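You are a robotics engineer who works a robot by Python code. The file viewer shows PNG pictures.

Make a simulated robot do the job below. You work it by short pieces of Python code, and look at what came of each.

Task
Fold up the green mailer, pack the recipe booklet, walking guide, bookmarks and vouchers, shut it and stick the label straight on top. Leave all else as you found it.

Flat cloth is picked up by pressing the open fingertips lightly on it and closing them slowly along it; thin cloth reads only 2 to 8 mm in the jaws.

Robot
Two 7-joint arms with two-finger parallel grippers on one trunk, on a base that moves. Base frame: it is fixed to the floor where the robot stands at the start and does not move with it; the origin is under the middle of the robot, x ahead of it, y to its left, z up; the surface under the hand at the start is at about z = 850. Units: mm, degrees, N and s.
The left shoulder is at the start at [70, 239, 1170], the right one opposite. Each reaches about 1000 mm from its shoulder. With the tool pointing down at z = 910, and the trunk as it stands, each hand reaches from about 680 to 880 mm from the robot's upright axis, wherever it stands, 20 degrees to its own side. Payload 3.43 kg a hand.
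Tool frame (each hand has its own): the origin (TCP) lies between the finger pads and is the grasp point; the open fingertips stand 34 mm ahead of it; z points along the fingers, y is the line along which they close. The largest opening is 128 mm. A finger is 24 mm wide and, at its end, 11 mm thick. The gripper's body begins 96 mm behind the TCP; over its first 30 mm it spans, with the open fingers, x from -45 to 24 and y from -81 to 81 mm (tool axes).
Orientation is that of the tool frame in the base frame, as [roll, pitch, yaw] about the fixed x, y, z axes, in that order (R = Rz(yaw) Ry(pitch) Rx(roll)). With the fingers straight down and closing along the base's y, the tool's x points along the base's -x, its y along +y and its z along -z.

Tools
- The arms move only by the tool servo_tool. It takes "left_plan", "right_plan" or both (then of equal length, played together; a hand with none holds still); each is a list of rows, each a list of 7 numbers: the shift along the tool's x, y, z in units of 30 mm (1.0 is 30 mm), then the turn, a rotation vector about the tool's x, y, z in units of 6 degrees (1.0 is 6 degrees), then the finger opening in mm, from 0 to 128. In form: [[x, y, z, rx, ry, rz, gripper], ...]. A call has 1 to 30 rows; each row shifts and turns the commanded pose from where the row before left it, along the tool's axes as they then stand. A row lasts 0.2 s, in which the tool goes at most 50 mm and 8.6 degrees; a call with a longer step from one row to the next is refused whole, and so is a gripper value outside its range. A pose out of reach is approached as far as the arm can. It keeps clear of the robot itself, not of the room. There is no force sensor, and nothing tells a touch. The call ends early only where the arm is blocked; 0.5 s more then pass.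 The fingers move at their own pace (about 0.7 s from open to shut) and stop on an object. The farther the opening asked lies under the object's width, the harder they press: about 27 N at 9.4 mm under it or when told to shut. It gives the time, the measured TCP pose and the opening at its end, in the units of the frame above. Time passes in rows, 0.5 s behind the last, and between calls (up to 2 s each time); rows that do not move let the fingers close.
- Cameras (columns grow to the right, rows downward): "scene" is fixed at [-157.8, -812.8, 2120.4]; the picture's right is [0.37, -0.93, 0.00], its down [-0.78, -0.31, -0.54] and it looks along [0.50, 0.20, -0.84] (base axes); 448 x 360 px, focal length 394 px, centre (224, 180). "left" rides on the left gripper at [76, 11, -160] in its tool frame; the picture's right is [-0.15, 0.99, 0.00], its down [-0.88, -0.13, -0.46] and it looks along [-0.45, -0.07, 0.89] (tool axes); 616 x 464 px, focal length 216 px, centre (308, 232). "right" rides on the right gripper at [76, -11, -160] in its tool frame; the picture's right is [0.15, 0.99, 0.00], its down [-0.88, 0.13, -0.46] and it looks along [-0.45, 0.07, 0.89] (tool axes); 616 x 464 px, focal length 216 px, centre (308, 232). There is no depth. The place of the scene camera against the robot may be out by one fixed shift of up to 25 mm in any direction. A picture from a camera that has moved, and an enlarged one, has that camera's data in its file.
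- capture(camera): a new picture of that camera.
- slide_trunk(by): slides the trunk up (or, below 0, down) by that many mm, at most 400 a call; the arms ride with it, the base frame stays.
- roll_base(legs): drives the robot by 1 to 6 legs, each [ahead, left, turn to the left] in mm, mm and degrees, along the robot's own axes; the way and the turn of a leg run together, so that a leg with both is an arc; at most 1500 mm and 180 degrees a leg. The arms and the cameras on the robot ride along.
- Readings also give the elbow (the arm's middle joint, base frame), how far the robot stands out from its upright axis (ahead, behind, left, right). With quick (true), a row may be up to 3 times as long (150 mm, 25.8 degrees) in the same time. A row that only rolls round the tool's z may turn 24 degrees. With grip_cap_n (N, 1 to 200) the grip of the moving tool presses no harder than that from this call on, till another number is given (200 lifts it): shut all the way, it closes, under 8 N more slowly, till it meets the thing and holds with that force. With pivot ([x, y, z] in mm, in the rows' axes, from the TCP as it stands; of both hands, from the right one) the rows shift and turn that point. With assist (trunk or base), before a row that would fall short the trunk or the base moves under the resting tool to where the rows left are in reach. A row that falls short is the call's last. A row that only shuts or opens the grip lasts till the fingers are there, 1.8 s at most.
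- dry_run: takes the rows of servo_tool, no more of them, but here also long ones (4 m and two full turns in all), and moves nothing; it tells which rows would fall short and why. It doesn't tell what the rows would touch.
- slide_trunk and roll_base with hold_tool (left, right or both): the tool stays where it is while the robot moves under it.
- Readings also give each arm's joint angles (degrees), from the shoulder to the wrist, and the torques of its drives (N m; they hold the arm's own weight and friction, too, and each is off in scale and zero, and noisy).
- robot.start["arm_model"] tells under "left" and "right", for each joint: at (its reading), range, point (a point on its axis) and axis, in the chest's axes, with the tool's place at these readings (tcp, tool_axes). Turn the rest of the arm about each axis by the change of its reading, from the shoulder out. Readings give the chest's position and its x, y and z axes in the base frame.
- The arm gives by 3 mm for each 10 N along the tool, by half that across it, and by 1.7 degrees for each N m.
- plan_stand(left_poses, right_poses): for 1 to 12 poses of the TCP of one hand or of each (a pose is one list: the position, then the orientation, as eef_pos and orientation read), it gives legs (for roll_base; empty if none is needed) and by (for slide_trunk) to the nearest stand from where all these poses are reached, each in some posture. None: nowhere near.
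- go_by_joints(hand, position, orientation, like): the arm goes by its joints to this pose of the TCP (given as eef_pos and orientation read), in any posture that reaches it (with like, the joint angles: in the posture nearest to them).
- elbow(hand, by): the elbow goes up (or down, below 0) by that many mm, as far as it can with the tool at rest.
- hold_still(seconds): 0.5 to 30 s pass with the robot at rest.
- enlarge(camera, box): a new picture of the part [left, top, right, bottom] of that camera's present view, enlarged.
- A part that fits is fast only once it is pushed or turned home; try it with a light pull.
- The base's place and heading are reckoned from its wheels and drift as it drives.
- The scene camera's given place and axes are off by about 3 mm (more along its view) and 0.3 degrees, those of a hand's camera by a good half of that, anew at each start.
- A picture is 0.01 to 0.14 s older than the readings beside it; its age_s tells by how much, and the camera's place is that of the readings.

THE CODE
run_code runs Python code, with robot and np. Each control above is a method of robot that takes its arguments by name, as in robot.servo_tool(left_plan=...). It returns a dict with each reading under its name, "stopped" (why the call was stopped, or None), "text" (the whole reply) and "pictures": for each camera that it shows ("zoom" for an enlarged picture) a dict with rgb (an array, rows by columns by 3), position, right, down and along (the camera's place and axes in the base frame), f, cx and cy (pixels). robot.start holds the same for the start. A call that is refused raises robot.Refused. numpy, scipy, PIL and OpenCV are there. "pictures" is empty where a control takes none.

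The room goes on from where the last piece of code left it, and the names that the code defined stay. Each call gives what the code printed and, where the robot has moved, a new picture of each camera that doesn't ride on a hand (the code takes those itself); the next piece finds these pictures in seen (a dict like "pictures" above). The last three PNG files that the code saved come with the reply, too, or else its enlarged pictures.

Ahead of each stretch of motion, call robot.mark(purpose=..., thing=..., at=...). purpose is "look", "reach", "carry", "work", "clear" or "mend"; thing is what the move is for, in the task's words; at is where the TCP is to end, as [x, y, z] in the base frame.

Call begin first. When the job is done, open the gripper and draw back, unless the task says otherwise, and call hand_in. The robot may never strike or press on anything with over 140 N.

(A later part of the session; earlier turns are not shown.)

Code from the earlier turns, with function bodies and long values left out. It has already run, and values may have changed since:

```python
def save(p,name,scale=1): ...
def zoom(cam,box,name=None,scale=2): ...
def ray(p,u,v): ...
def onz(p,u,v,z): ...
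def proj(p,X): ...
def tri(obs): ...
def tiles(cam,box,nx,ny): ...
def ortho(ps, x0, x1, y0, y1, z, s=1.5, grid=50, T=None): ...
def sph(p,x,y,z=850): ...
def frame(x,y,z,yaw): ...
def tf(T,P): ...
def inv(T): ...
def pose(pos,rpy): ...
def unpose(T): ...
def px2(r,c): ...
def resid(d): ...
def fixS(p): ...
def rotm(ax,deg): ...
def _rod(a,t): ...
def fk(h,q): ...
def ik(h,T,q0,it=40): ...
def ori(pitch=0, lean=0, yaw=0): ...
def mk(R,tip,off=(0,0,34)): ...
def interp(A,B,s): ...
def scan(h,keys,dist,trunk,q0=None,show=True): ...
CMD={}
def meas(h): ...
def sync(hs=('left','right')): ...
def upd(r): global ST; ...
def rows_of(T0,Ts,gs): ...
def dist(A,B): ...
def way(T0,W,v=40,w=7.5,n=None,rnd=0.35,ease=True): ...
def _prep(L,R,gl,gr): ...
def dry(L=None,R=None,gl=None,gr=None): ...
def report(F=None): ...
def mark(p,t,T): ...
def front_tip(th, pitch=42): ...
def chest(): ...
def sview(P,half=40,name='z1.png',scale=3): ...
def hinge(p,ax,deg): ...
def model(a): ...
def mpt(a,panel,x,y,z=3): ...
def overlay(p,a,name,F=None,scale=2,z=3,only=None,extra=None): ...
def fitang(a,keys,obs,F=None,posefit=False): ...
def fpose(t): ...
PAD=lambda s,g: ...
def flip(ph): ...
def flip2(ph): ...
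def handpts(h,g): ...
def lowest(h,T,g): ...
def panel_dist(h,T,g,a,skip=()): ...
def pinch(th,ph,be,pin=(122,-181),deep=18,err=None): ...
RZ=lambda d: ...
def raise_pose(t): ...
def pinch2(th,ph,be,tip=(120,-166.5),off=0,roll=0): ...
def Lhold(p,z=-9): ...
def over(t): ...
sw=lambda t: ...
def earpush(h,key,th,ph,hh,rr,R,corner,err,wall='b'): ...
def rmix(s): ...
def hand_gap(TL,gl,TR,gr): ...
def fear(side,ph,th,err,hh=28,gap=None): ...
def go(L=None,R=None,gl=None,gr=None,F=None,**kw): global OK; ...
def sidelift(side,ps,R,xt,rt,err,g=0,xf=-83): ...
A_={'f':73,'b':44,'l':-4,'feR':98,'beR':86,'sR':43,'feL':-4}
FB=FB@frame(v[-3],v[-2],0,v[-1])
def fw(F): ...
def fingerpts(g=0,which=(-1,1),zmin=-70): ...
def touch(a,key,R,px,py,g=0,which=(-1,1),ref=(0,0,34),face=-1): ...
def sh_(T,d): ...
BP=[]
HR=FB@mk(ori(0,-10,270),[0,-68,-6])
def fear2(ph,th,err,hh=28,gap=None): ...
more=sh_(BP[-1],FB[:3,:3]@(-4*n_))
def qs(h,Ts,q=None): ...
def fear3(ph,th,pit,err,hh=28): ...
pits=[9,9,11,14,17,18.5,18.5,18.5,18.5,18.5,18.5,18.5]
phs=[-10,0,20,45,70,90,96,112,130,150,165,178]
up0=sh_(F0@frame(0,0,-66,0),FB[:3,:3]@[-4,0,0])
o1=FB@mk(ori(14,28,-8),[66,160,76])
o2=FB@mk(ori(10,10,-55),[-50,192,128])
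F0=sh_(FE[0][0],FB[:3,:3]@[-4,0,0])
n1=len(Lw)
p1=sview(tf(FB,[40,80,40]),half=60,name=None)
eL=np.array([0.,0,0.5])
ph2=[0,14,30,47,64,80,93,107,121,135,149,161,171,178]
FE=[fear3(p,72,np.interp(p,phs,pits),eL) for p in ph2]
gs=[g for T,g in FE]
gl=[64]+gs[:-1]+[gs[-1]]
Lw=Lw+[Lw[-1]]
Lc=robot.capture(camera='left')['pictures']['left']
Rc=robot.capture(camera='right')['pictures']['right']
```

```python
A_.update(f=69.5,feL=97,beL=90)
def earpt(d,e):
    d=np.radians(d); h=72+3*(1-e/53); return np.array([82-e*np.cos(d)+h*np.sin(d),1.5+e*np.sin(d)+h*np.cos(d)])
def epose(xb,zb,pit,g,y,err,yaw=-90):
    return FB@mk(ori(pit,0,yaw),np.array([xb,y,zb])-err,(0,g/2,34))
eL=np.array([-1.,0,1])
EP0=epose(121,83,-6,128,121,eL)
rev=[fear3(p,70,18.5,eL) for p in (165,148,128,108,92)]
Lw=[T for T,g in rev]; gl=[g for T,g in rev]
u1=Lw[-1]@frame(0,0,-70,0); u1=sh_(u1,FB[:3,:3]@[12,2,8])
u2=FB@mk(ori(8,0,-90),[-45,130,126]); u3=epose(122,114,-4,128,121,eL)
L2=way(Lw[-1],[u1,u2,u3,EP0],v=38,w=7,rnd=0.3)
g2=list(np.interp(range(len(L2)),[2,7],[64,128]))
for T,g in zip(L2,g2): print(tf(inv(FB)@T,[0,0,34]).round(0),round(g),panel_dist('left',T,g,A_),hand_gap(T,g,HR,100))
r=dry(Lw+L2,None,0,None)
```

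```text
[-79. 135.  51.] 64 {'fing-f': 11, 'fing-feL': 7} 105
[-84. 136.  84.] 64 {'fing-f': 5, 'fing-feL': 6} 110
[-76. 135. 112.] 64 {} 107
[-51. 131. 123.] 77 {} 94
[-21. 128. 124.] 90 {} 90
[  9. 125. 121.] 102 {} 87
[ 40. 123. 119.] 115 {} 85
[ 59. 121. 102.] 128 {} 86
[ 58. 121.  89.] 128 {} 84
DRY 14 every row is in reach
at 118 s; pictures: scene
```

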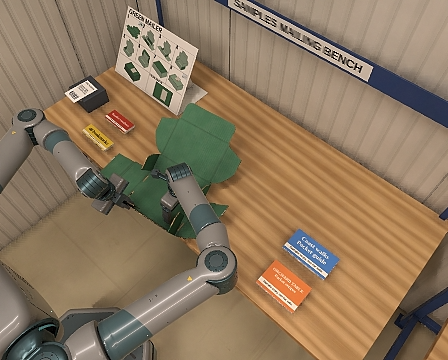

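```python
mark('reach','green mailer (left ears, to hold the walls upright)',EP0)
r=go(Lw+L2,None,gl+g2,None)
Lc=robot.capture(camera='left')['pictures']['left']; overlay(Lc,A_,'Lc.png',FB,2)
p1=sview(tf(FB,[20,110,60]),half=45,name=None); overlay(p1,A_,'z1.png',FB,3)
```

```text
left tip [ 58.5 121.2  86.4] err [ 0.   0.2 -2.3] rot [-0.  -0.1 -0.2] gap 127.6 q [89, 32, -82, 83, 93, -100, -30]
right tip [ -1.3 -64.1   4.9] err [-1.3  4.2 10.9] rot [-0.5  0.  -0.2] gap 99.2 q [90, 19, -97, 88, -86, 74, -30]
at 121 s; pictures: scene, Lc.png, z1.png
```

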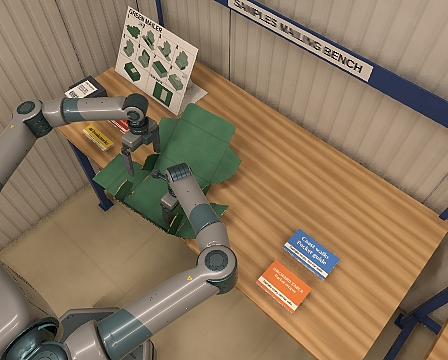

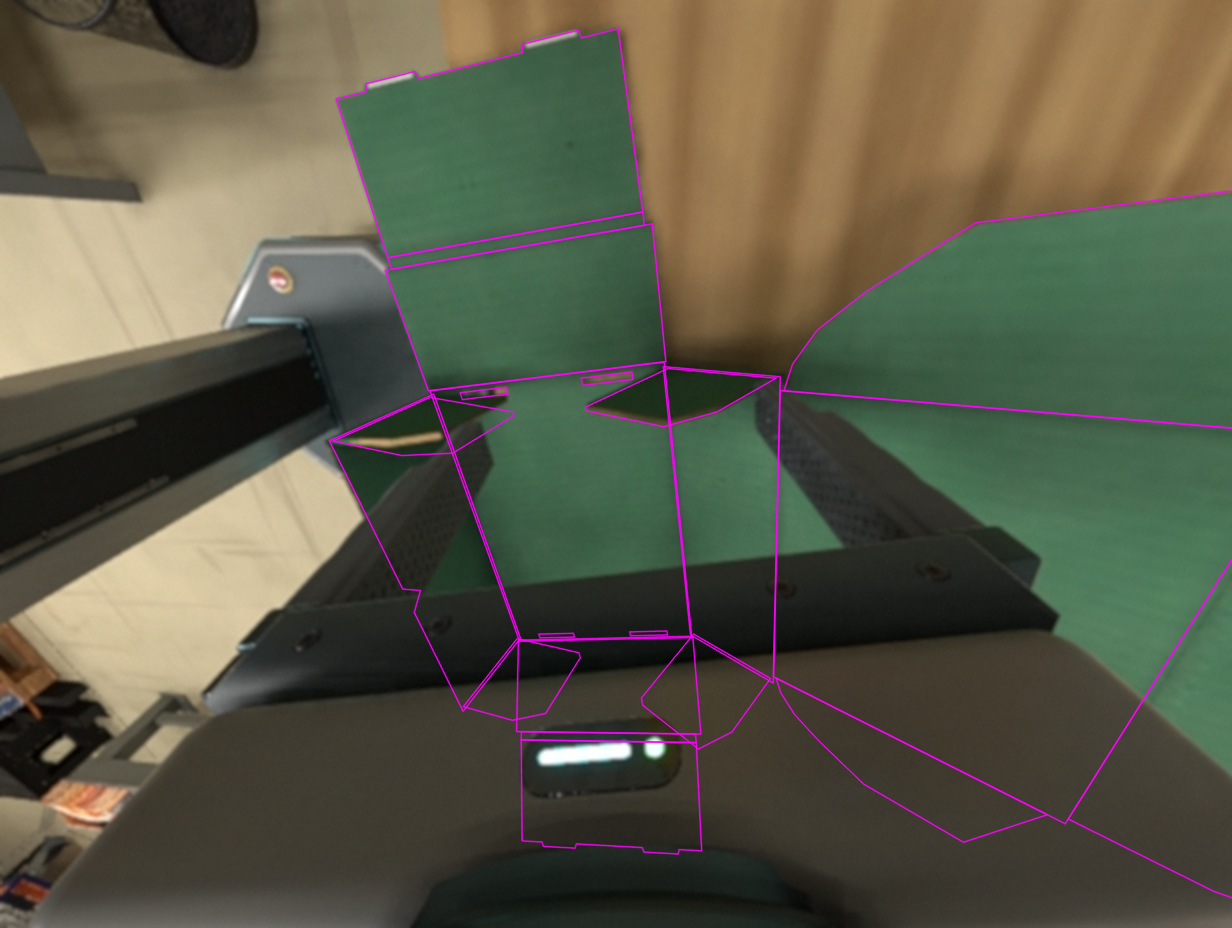

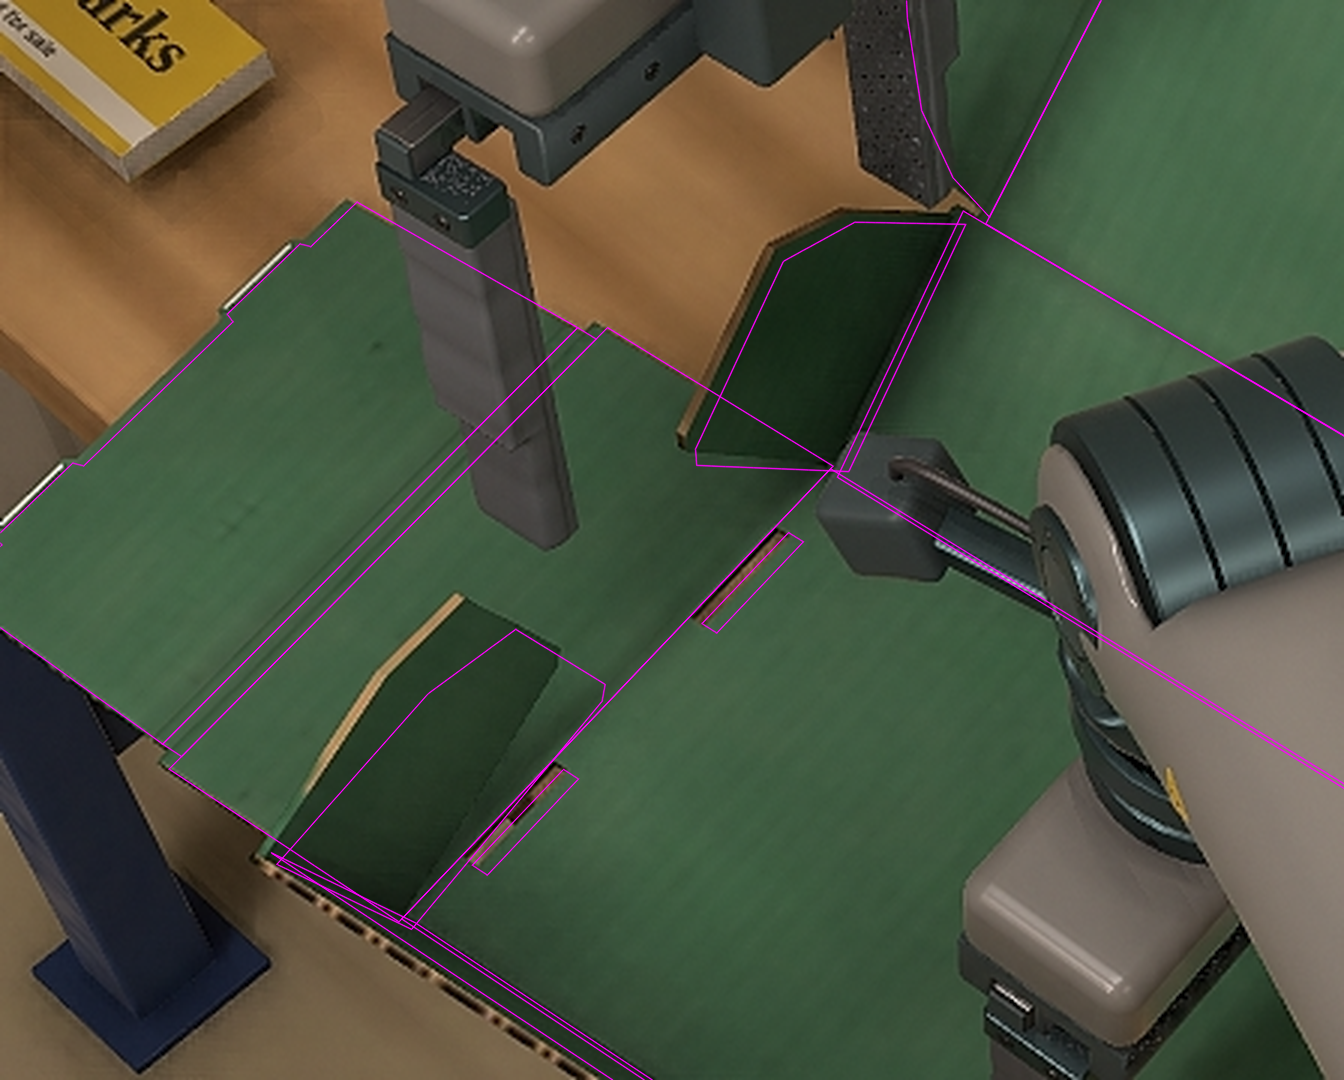

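```python
eL=np.array([0.,0,-1.8]); A_.update(feL=88,beL=89)
seq=[(52,44,-6,128,122),(45,44,-5.5,128,123),(38,44,-4.8,128,123.5),(31,45,-4,128,123.5),(25,46,-2.7,128,123.5),(20,46,-0.6,None,123.5),(16,47,0,None,123.5),(12,47.5,0,None,123.5),(8,48,0,None,123.5),(4,48.5,0,None,123.5),(0,49,0,None,123.5)]
Lw=[];gs=[]
for d,e,pit,g,y in seq:
    x,z=earpt(d,e); g=min(128,2*x) if g is None else g
    Lw.append(epose(x,z-0.5,pit,g,y,eL)); gs.append(g)
Lw+= [sh_(Lw[-1],[0,0,-3.5]),sh_(Lw[-1],[0,0,-6.5])]; gs+=[gs[-1]]*2
gl=[128]+gs[:-1]
for T,g in zip(Lw,gl): print(tf(inv(FB)@T,[0,0,34]).round(1),round(g))
mark('work','green mailer (walls upright)',Lw[-1])
r=go(Lw,None,gl,None)
A_.update(f=90,b=90)
Lc=robot.capture(camera='left')['pictures']['left']; overlay(Lc,A_,'Lc.png',FB,2)
Rc=robot.capture(camera='right')['pictures']['right']; overlay(Rc,A_,'Rc.png',FB,2)
p1=sview(tf(FB,[0,0,60]),half=60,name=None); overlay(p1,A_,'z1.png',FB,3)
```

```text
[ 48.4 122.   88.8] 128
[ 38.5 123.   91.3] 128
[ 28.2 123.5  92.4] 128
[ 16.9 123.5  92.5] 128
[  7.  123.5  90.9] 128
[  0.  123.5  87.2] 128
[  0.  123.5  85.3] 127
[  0.  123.5  83.4] 114
[  0.  123.5  81.1] 101
[  0.  123.5  78.3] 89
[  0.  123.5  75. ] 77
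[  0.  123.5  71.5] 66
[  0.  123.5  68.5] 66
left tip [  1.4 123.   81. ] err [ 1.  -0.2 12.5] rot [-0.5 -0.7  0.1] gap 64.1 q [87, 38, -81, 103, 89, -97, -17]
right tip [ -1.3 -64.1   4.9] err [-1.3  4.2 10.9] rot [-0.4  0.  -0.2] gap 99.2 q [90, 19, -97, 88, -86, 74, -30]
at 124 s; pictures: scene, Lc.png, Rc.png, z1.png
```

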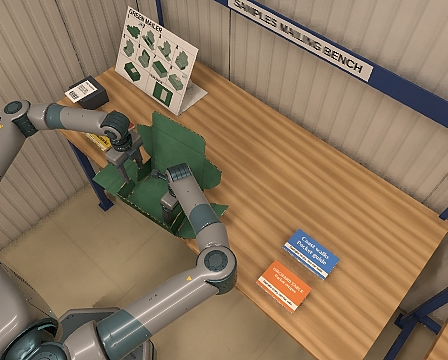

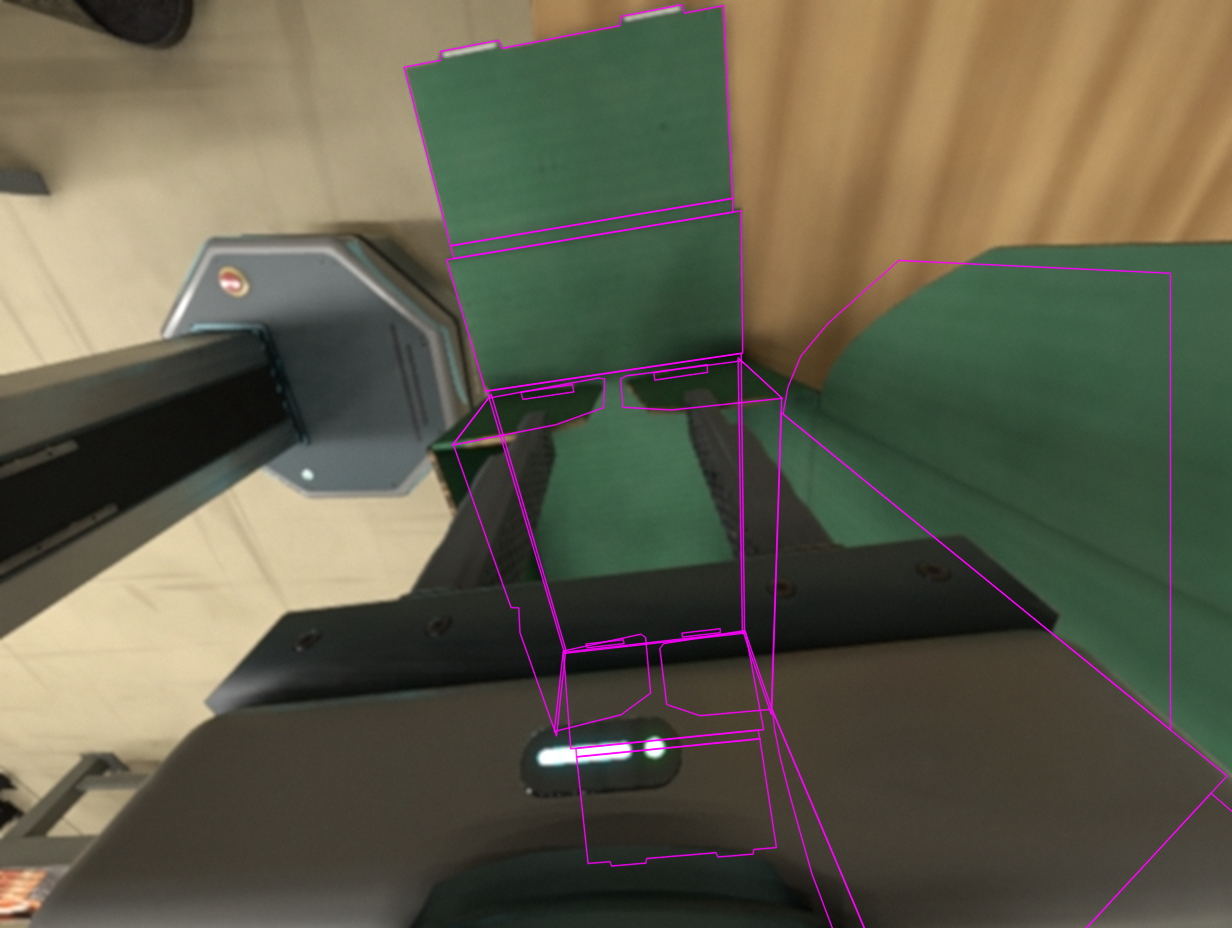

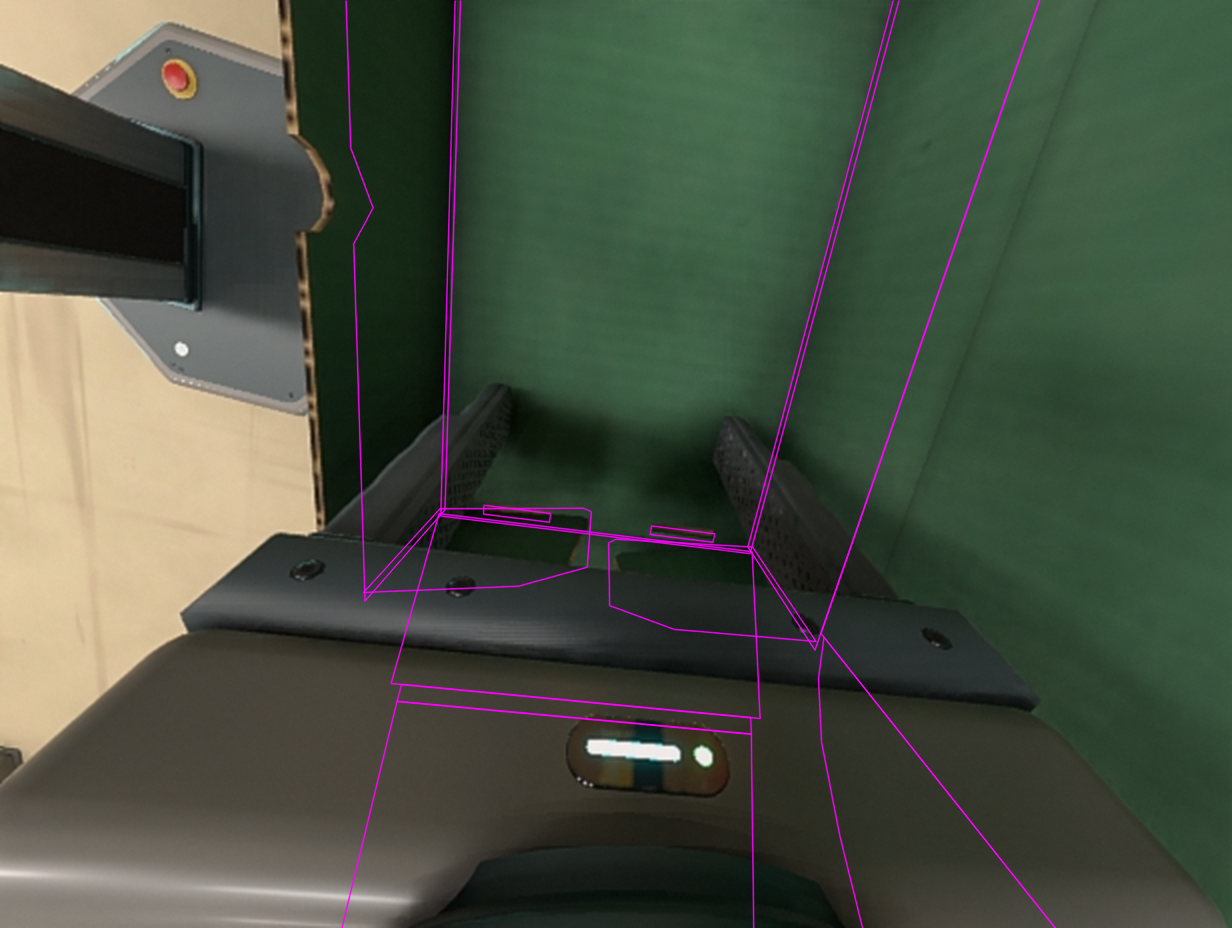

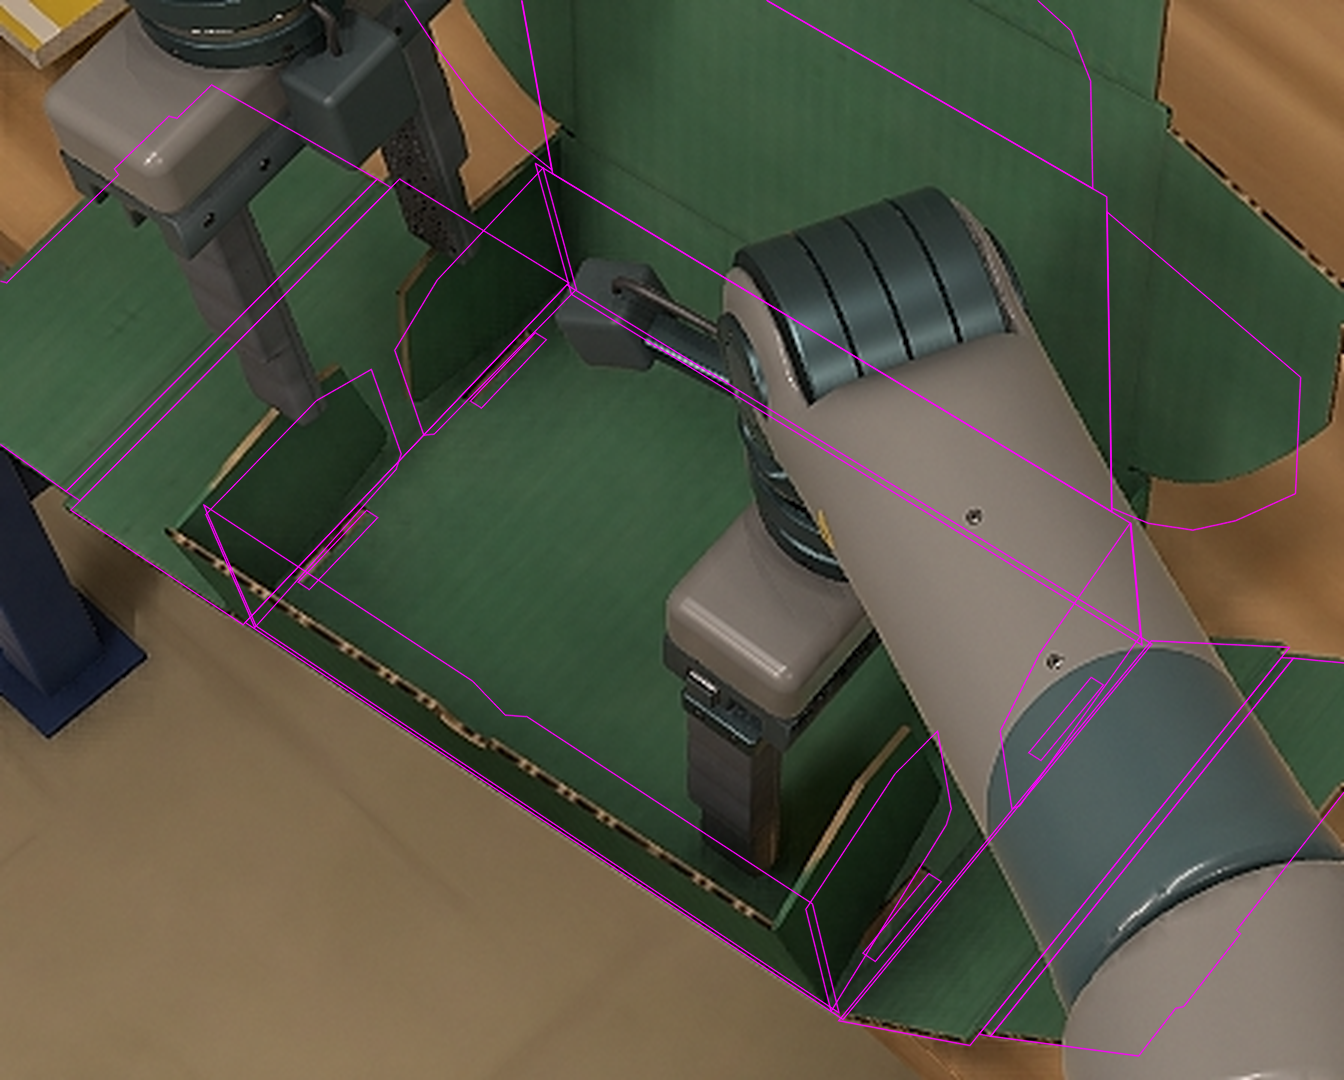

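```python
p2=sview(tf(FB,[0,123,70]),half=22,name='z1.png',scale=2.5)
obs=[(Lc,2,432,447,'f',-159.5,123,1.5),(Lc,2,818,393,'b',160,123,1.5),(p1,3,170,533,'f',-159.5,123,1.5),(p1,3,775,925,'f',-159.5,-123,1.5),(p1,3,560,128,'b',160,123,1.5),(p1,3,1168,107,'l',320,-115.5,1.5),
(p1,3,335,368,'feL',-141.5,200,1.5),(p1,3,400,292,'beL',141.5,200,1.5),(p1,3,906,728,'feR',-141.5,-200,1.5),(Rc,2,614,552,'beR',89,-200,1.5)]
v=fitang(A_,['f','b','l','feL','beL','feR','beR'],obs)
```

```text
fit {'f': 82.0, 'b': 79.0, 'l': -0.2, 'feL': 85.8, 'beL': 85.8, 'feR': 102.3, 'beR': 89.4} res mm [-1.1 -0.1 -1.2 -0.5  2.4  0.1  3.6  3.2  2.7  1.7  3.9  4.2  0.4 -0.8
 -0.   0.  -0.4  1.3  0.6  0.1]
at 124 s; pictures: z1.png
```

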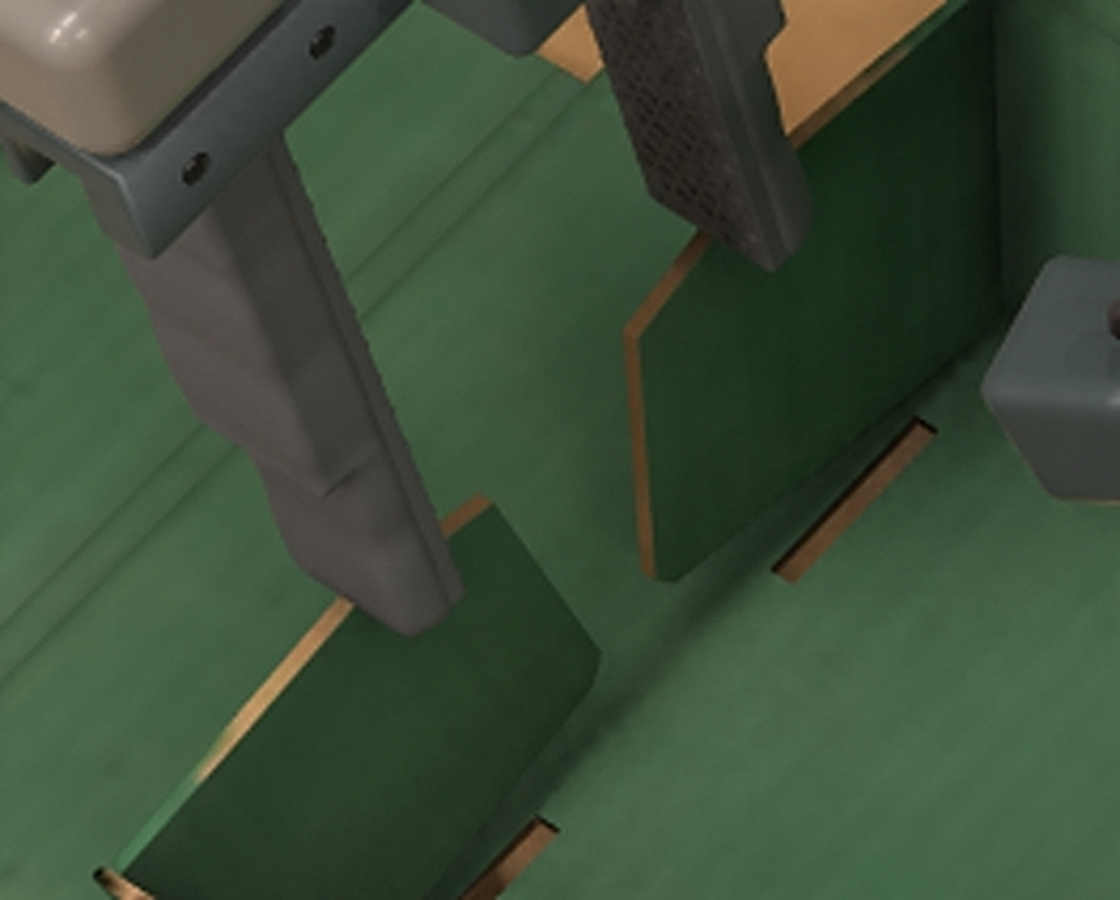

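```python
T0=CMD['left']
Lw=[sh_(T0,FB[:3,:3]@np.array([-2.5,0,-2.5])*s) for s in (0.15,0.35,0.55,0.75,0.9,1)]
gl=[60,56,52,48,44,41]
mark('work','green mailer (walls upright)',Lw[-1])
r=go(Lw,None,gl,None)
A_.update(f=90,b=90,l=0,feL=87,beL=87,feR=101,beR=89)
Lc=robot.capture(camera='left')['pictures']['left']; overlay(Lc,A_,'Lc.png',FB,2)
Rc=robot.capture(camera='right')['pictures']['right']; overlay(Rc,A_,'Rc.png',FB,2)
p1=sview(tf(FB,[0,0,60]),half=60,name=None); overlay(p1,A_,'z1.png',FB,3)
```

```text
left tip [ -1.7 122.9  74.5] err [ 0.5 -0.7  8.5] rot [ 0.  -0.5  0.1] gap 38.9 q [86, 38, -81, 103, 88, -97, -17]
right tip [ -1.3 -64.1   4.9] err [-1.3  4.2 10.9] rot [-0.5  0.  -0.1] gap 99.2 q [90, 19, -97, 88, -86, 74, -30]
at 127 s; pictures: scene, Lc.png, Rc.png, z1.png
```

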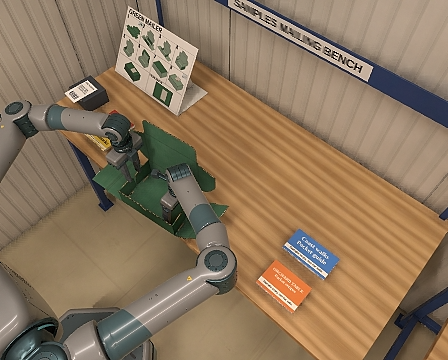

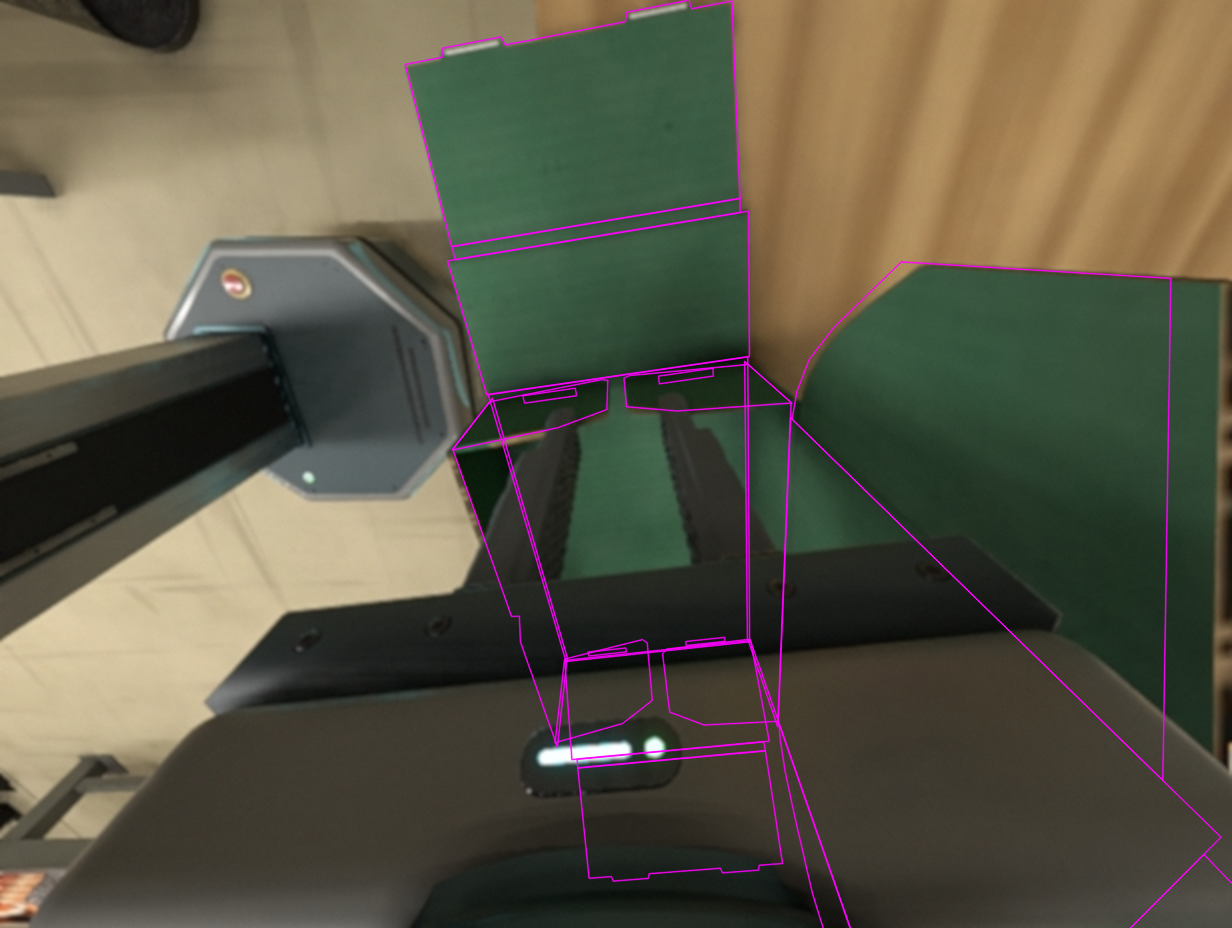

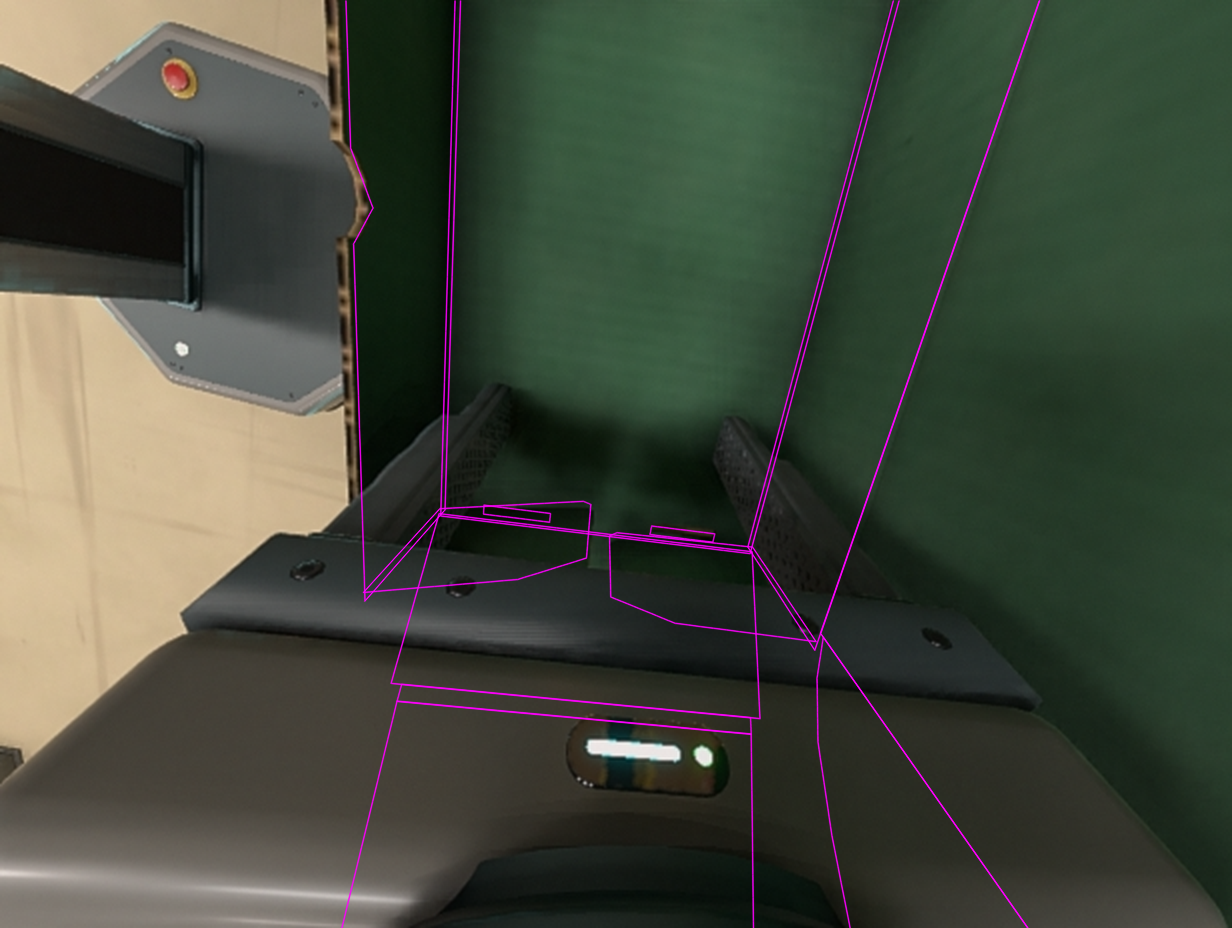

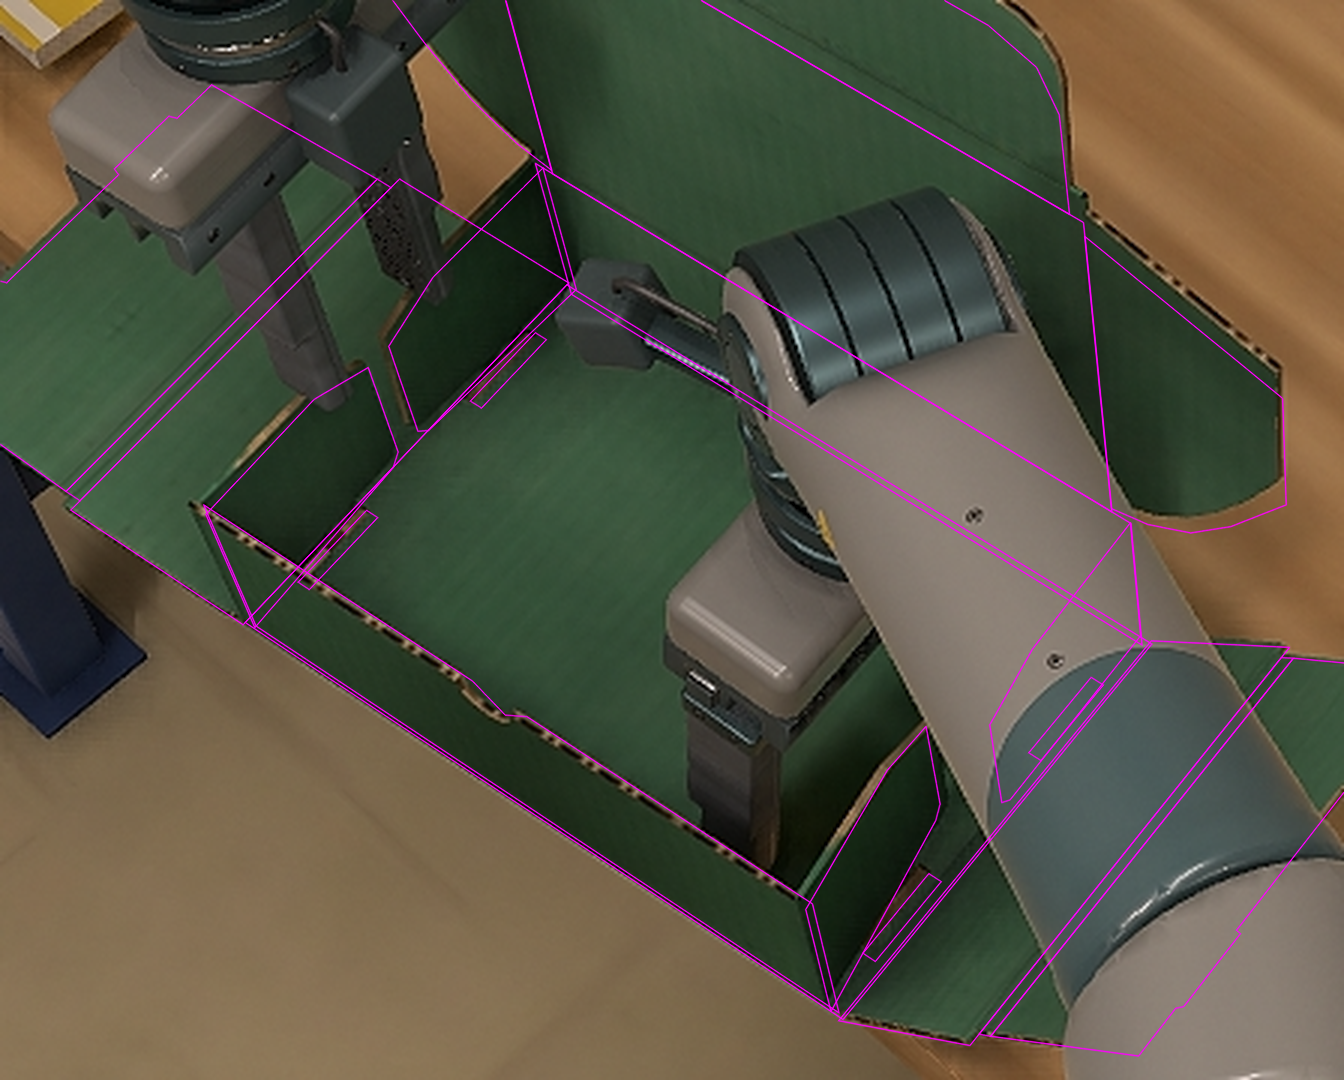

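```python
A_.update(f=88.7,b=89,l=-2,feR=99)
def claw(side,s,rho,lam,d,g,err,x=0,uo=127.3,pit=0):
    "inner finger on the inner panel's outer face; g=None: outer finger's tip against the outer wall"
    sg=1 if side=='L' else -1; a={'s'+side:s,'r'+side:rho}; R=ori(pit,sg*lam,0); gg=50 if g is None else g
    T,c=touch(a,'i'+side,R,x,sg*(210.5+d),gg,which=(-sg,),ref=(0,-sg*(gg/2+(9 if rho+lam<80 else 0)),34))
    P=tf(T,[0,-sg*gg/2,34])
    if g is None: g=(uo-sg*P[1])/np.cos(np.radians(lam))
    T=mk(R,P-err,(0,-sg*g/2,34))
    return FB@T,g,c
eR=np.array([-0.5,3,0.])
CL1=[(38,0,34,56),(44,1,33,56),(52,4,31,55),(61,7,29,54),(70,11,27,54),(78,15,25,53),(85,20,23,53),(90,28,21,52),(90,42,19,52),(90,57,17,52),(90,73,16,52),(90,89,15,52)]
for s,rho,lam,d in CL1:
    T,g,c=claw('R',s,rho,lam,d,60,np.zeros(3)); a={**A_,'sR':s,'rR':rho,'feR':90}
    print(s,rho,'in',tf(inv(FB)@T,[0,30,34]).round(0),'out',tf(inv(FB)@T,[0,-30,34]).round(0),'d',round(-c[1]-210.5),panel_dist('right',T,g,a,skip=('iR',)))
C0=claw('R',*CL1[0],60,eR)[0]
n0=FB@mk(ori(0,-9,270),[-1,-76,22]); n1=FB@mk(ori(0,-5,270),np.array([-1,-106.5,46])-[0,4,0]); n2=FB@mk(ori(0,-5,272),np.array([-1,-111,96])-[0,4,0])
n3=FB@mk(ori(0,-20,325),[-1,-215,152]); n4=sh_(C0@frame(0,0,-40,0),FB[:3,:3]@[0,-4,4])
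Rw=way(CMD['right'],[n0,n1],v=22,n=4); k=len(Rw)
Rw+=way(n1,[n2,n3,n4,C0],v=40,w=8,rnd=0.3)
gr=[100,85,70,60]+[60]*(len(Rw)-4)
for T,g,q in zip(Rw,gr,qs('right',Rw)): print(tf(inv(FB)@T,[0,0,34]).round(0),g,panel_dist('right',T,g,A_),q)
r=dry(None,Rw+[claw('R',*c,60,eR)[0] for c in CL1[1:]],None,60)
```

```text
38 0 in [   0. -250.   75.] out [   0. -300.   42.] d 76 {}
44 1 in [   0. -239.   90.] out [   0. -290.   57.] d 76 {}
52 4 in [   0. -220.  107.] out [  -0. -271.   76.] d 76 {}
61 7 in [   0. -196.  121.] out [  -0. -249.   92.] d 54 {}
70 11 in [   0. -172.  130.] out [  -0. -226.  103.] d 54 {}
78 15 in [  -0. -150.  133.] out [  -0. -204.  108.] d 53 {}
85 20 in [  -0. -128.  134.] out [  -0. -183.  110.] d 53 {}
90 28 in [   0. -110.  129.] out [  -0. -166.  108.] d 52 {}
90 42 in [  0. -99. 122.] out [   0. -155.  103.] d 52 {}
90 57 in [  0. -89. 112.] out [   0. -146.   95.] d 52 {}
90 73 in [  0. -73. 102.] out [  -0. -131.   85.] d 61 {'fing-sR': 7, 'fing-stR': 7}
90 89 in [ -0. -69.  87.] out [  -0. -127.   71.] d 52 {'fing-feR': 7, 'fing-beR': 6, 'fing-sR': 1, 'fing-stR': 9}
[ -0. -72.   6.] 100 {'fing-base': 3} ([89, 20, -96, 88, -86, 75, -31], 0)
[ -1. -83.  27.] 85 {} ([91, 20, -96, 88, -85, 77, -31], 0)
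[  -1. -103.   40.] 70 {'fing-feR': 0, 'fing-beR': 7} ([93, 21, -97, 89, -84, 79, -31], 0)
[  -1. -110.   46.] 60 {'fing-feR': 6, 'fing-beR': 1} ([94, 22, -98, 89, -83, 79, -32], 0)
[  -1. -112.   67.] 60 {'fing-feR': 9, 'fing-beR': 0} ([97, 22, -98, 89, -81, 80, -33], 0)
[  -1. -122.   99.] 60 {} ([99, 23, -98, 89, -78, 81, -39], 0)
[  -0. -136.  107.] 60 {} ([100, 26, -97, 91, -78, 80, -48], 0)
[  -0. -150.  115.] 60 {} ([100, 29, -96, 91, -77, 79, -57], 0)
[   0. -164.  123.] 60 {} ([99, 31, -95, 91, -75, 79, -67], 0)
[  -0. -178.  131.] 60 {} ([99, 33, -94, 91, -74, 79, -77], 0)
[  -0. -192.  139.] 60 {} ([99, 35, -93, 90, -72, 79, -87], 0)
[  -0. -207.  143.] 60 {} ([98, 37, -92, 89, -70, 80, -97], 0)
[  -0. -223.  143.] 60 {} ([97, 40, -90, 88, -69, 80, -108], 0)
[  -0. -241.  135.] 60 {} ([94, 42, -88, 87, -68, 80, -119], 0)
[   0. -259.  124.] 60 {} ([91, 44, -85, 86, -68, 80, -129], 0)
[   1. -278.  112.] 60 {} ([86, 46, -79, 84, -68, 82, -140], 0)
[   1. -296.  100.] 60 {} ([80, 46, -72, 80, -69, 85, -151], 0)
[   1. -287.   71.] 60 {} ([74, 45, -67, 80, -72, 85, -155], 0)
[   0. -278.   58.] 60 {} ([72, 44, -65, 81, -74, 85, -154], 0)
DRY 30 every row is in reach
at 127 s; pictures: scene
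```

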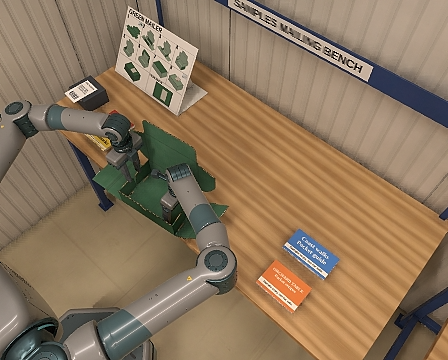

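```python
CL1=[(37,0,29,58),(44,1,29,57),(52,4,28,56),(61,7,27,55),(70,11,26,54),(78,15,25,53),(85,20,23,53),(90,28,21,52),(90,42,19,52),(90,57,17,52),(90,73,16,52),(90,89,15,52)]
C0=claw('R',*CL1[0],60,eR)[0]
n2=FB@mk(ori(0,-5,271),np.array([-1,-107.5,112])-[0,4,0])
n3=FB@mk(ori(0,-17,322),[-1,-215,156]); n4=sh_(C0@frame(0,0,-50,0),FB[:3,:3]@[0,-5,4])
Rw=way(CMD['right'],[n0,n1],v=22,n=4)
Rw+=way(n1,[n2,n3,n4,C0],v=42,w=8.2,rnd=0.3)
gr=[100,85,70,60]+[60]*(len(Rw)-4)
print([(tf(inv(FB)@T,[0,0,34]).round(0).tolist(),panel_dist('right',T,g,{**A_,'feR':91})) for T,g in zip(Rw,gr)])
mark('reach','green mailer (right side wall)',C0)
r=go(None,Rw,None,gr)
A_.update(feR=91)
Rc=robot.capture(camera='right')['pictures']['right']; overlay(Rc,A_,'Rc.png',FB,2)
p1=sview(tf(FB,[0,-100,60]),half=60,name=None); overlay(p1,A_,'z1.png',FB,3)
```

```text
[([-0.0, -72.0, 6.0], {'fing-base': 3}), ([-1.0, -83.0, 27.0], {}), ([-1.0, -103.0, 40.0], {'fing-feR': 5, 'fing-beR': 7}), ([-1.0, -110.0, 46.0], {'fing-feR': 0, 'fing-beR': 1}), ([-1.0, -111.0, 68.0], {'fing-feR': 1, 'fing-beR': 1}), ([-1.0, -115.0, 108.0], {}), ([-1.0, -131.0, 120.0], {}), ([-0.0, -147.0, 127.0], {}), ([-0.0, -163.0, 134.0], {}), ([-0.0, -178.0, 140.0], {}), ([-0.0, -194.0, 146.0], {}), ([-0.0, -211.0, 149.0], {}), ([-0.0, -229.0, 147.0], {}), ([0.0, -248.0, 139.0], {}), ([0.0, -268.0, 129.0], {}), ([1.0, -288.0, 119.0], {}), ([1.0, -306.0, 108.0], {}), ([1.0, -292.0, 73.0], {}), ([1.0, -284.0, 59.0], {})]
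left tip [ -1.5 122.   73.6] err [ 0.8 -1.5  7.6] rot [ 0.  -0.4  0.1] gap 38.9 q [87, 38, -82, 103, 89, -96, -17]
right tip [-2.000e-01 -2.836e+02  6.110e+01] err [-0.6  0.5  2.2] rot [-0.4  0.4 -0.3] gap 60.1 q [82, 46, -80, 84, -71, 80, -151]
at 132 s; pictures: scene, Rc.png, z1.png
```

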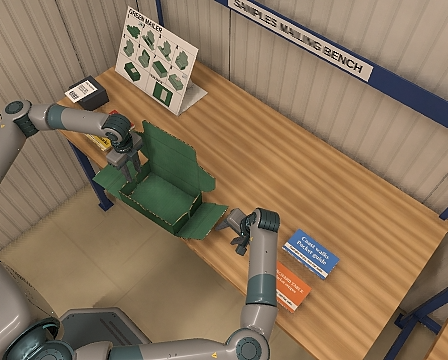

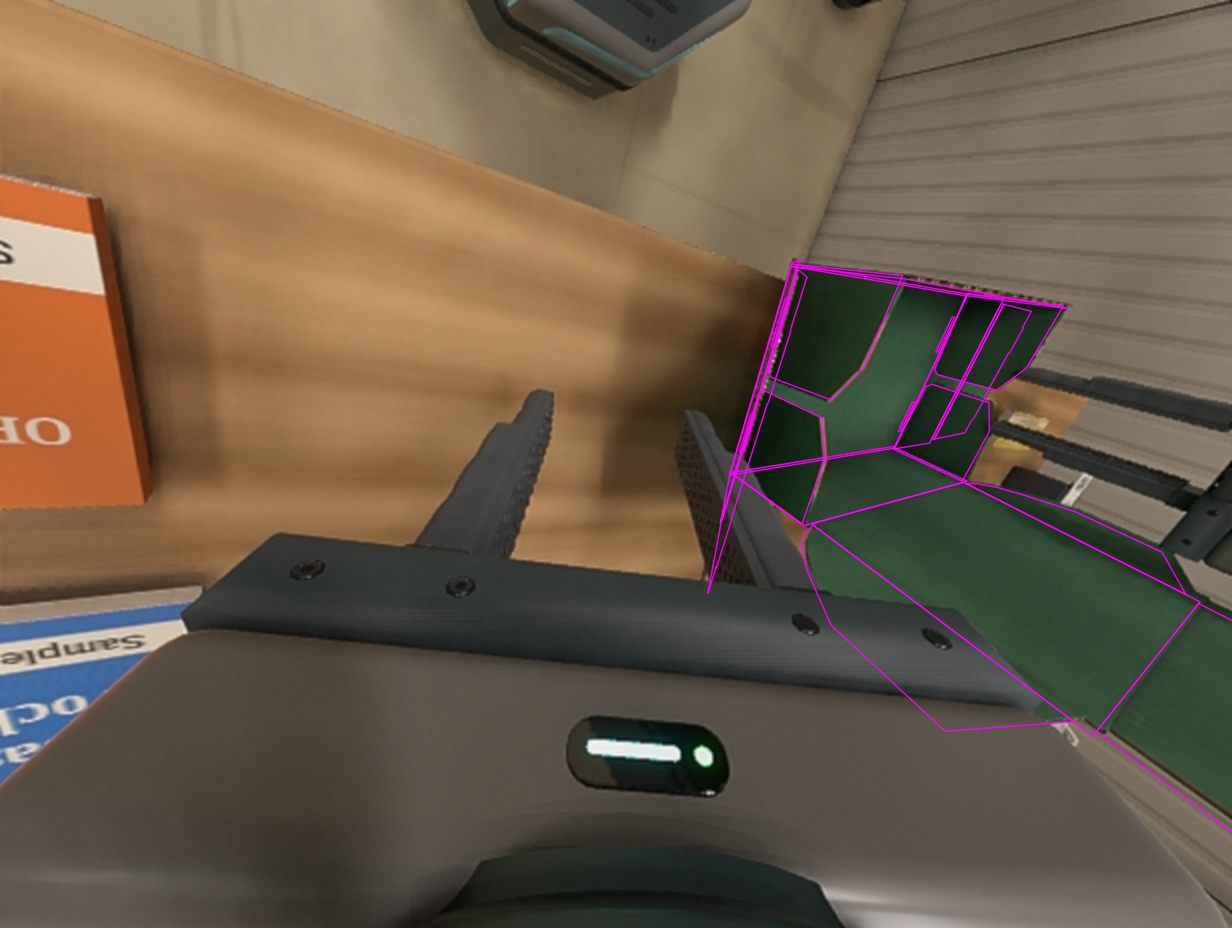

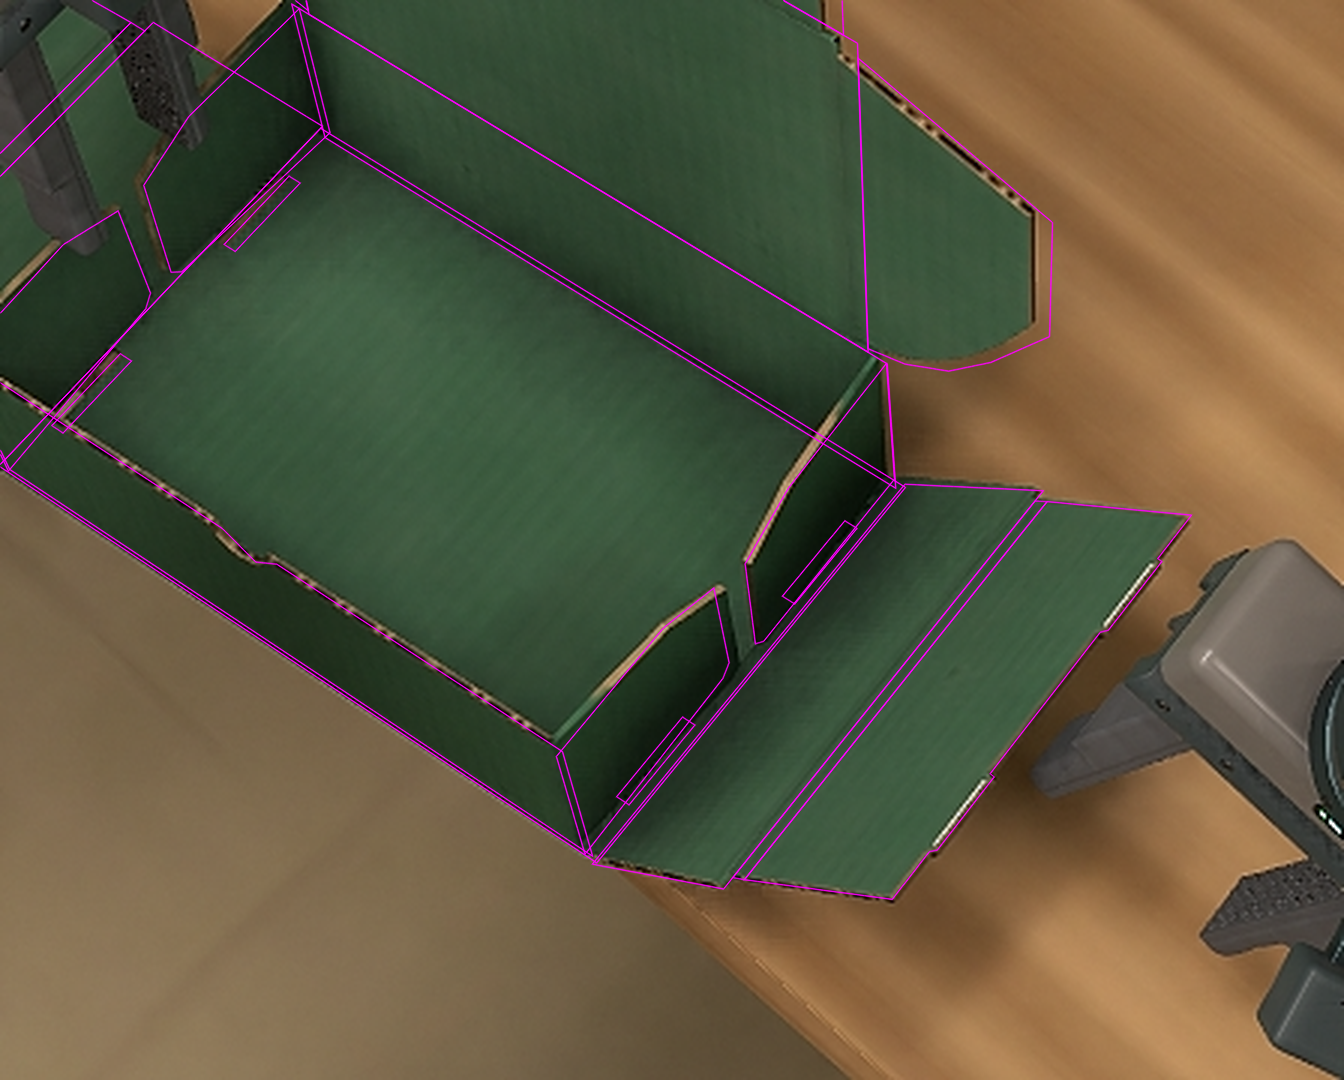

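```python
eR=np.array([-0.5,1.5,1.])
Rw=[claw('R',*c,60,eR)[0] for c in CL1[1:]]
Rw[-2]=interp(Rw[-3],Rw[-1],0.55)
print([tuple(np.round(dist(a,b))) for a,b in zip([CMD['right']]+Rw,Rw)])
mark('work','green mailer (right side wall up and over)',Rw[-1])
r=go(None,Rw,None,60)
A_.update(sR=90,rR=89)
Rc=robot.capture(camera='right')['pictures']['right']; overlay(Rc,A_,'Rc.png',FB,2)
p1=sview(tf(FB,[0,-100,60]),half=36,name=None); overlay(p1,A_,'z1.png',FB,3)
print(tf(inv(FB)@meas('right'),[[0,30,34],[0,-30,34]]).round(1))
```

```text
[(np.float64(22.0), np.float64(0.0)), (np.float64(27.0), np.float64(1.0)), (np.float64(29.0), np.float64(1.0)), (np.float64(26.0), np.float64(1.0)), (np.float64(23.0), np.float64(1.0)), (np.float64(22.0), np.float64(2.0)), (np.float64(19.0), np.float64(2.0)), (np.float64(13.0), np.float64(2.0)), (np.float64(14.0), np.float64(2.0)), (np.float64(17.0), np.float64(1.0)), (np.float64(14.0), np.float64(1.0))]
left tip [ -1.5 122.4  73.6] err [ 0.7 -1.1  7.6] rot [ 0.  -0.4  0.1] gap 38.9 q [87, 38, -82, 103, 89, -96, -17]
right tip [  2.4 -96.4  81.3] err [1.9 3.8 3.6] rot [-0.3  0.1 -0.1] gap 59.9 q [90, 25, -86, 90, -82, 81, -123]
[[   2.4  -67.3   88.9]
 [   2.3 -125.4   73.7]]
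at 135 s; pictures: scene, Rc.png, z1.png
```

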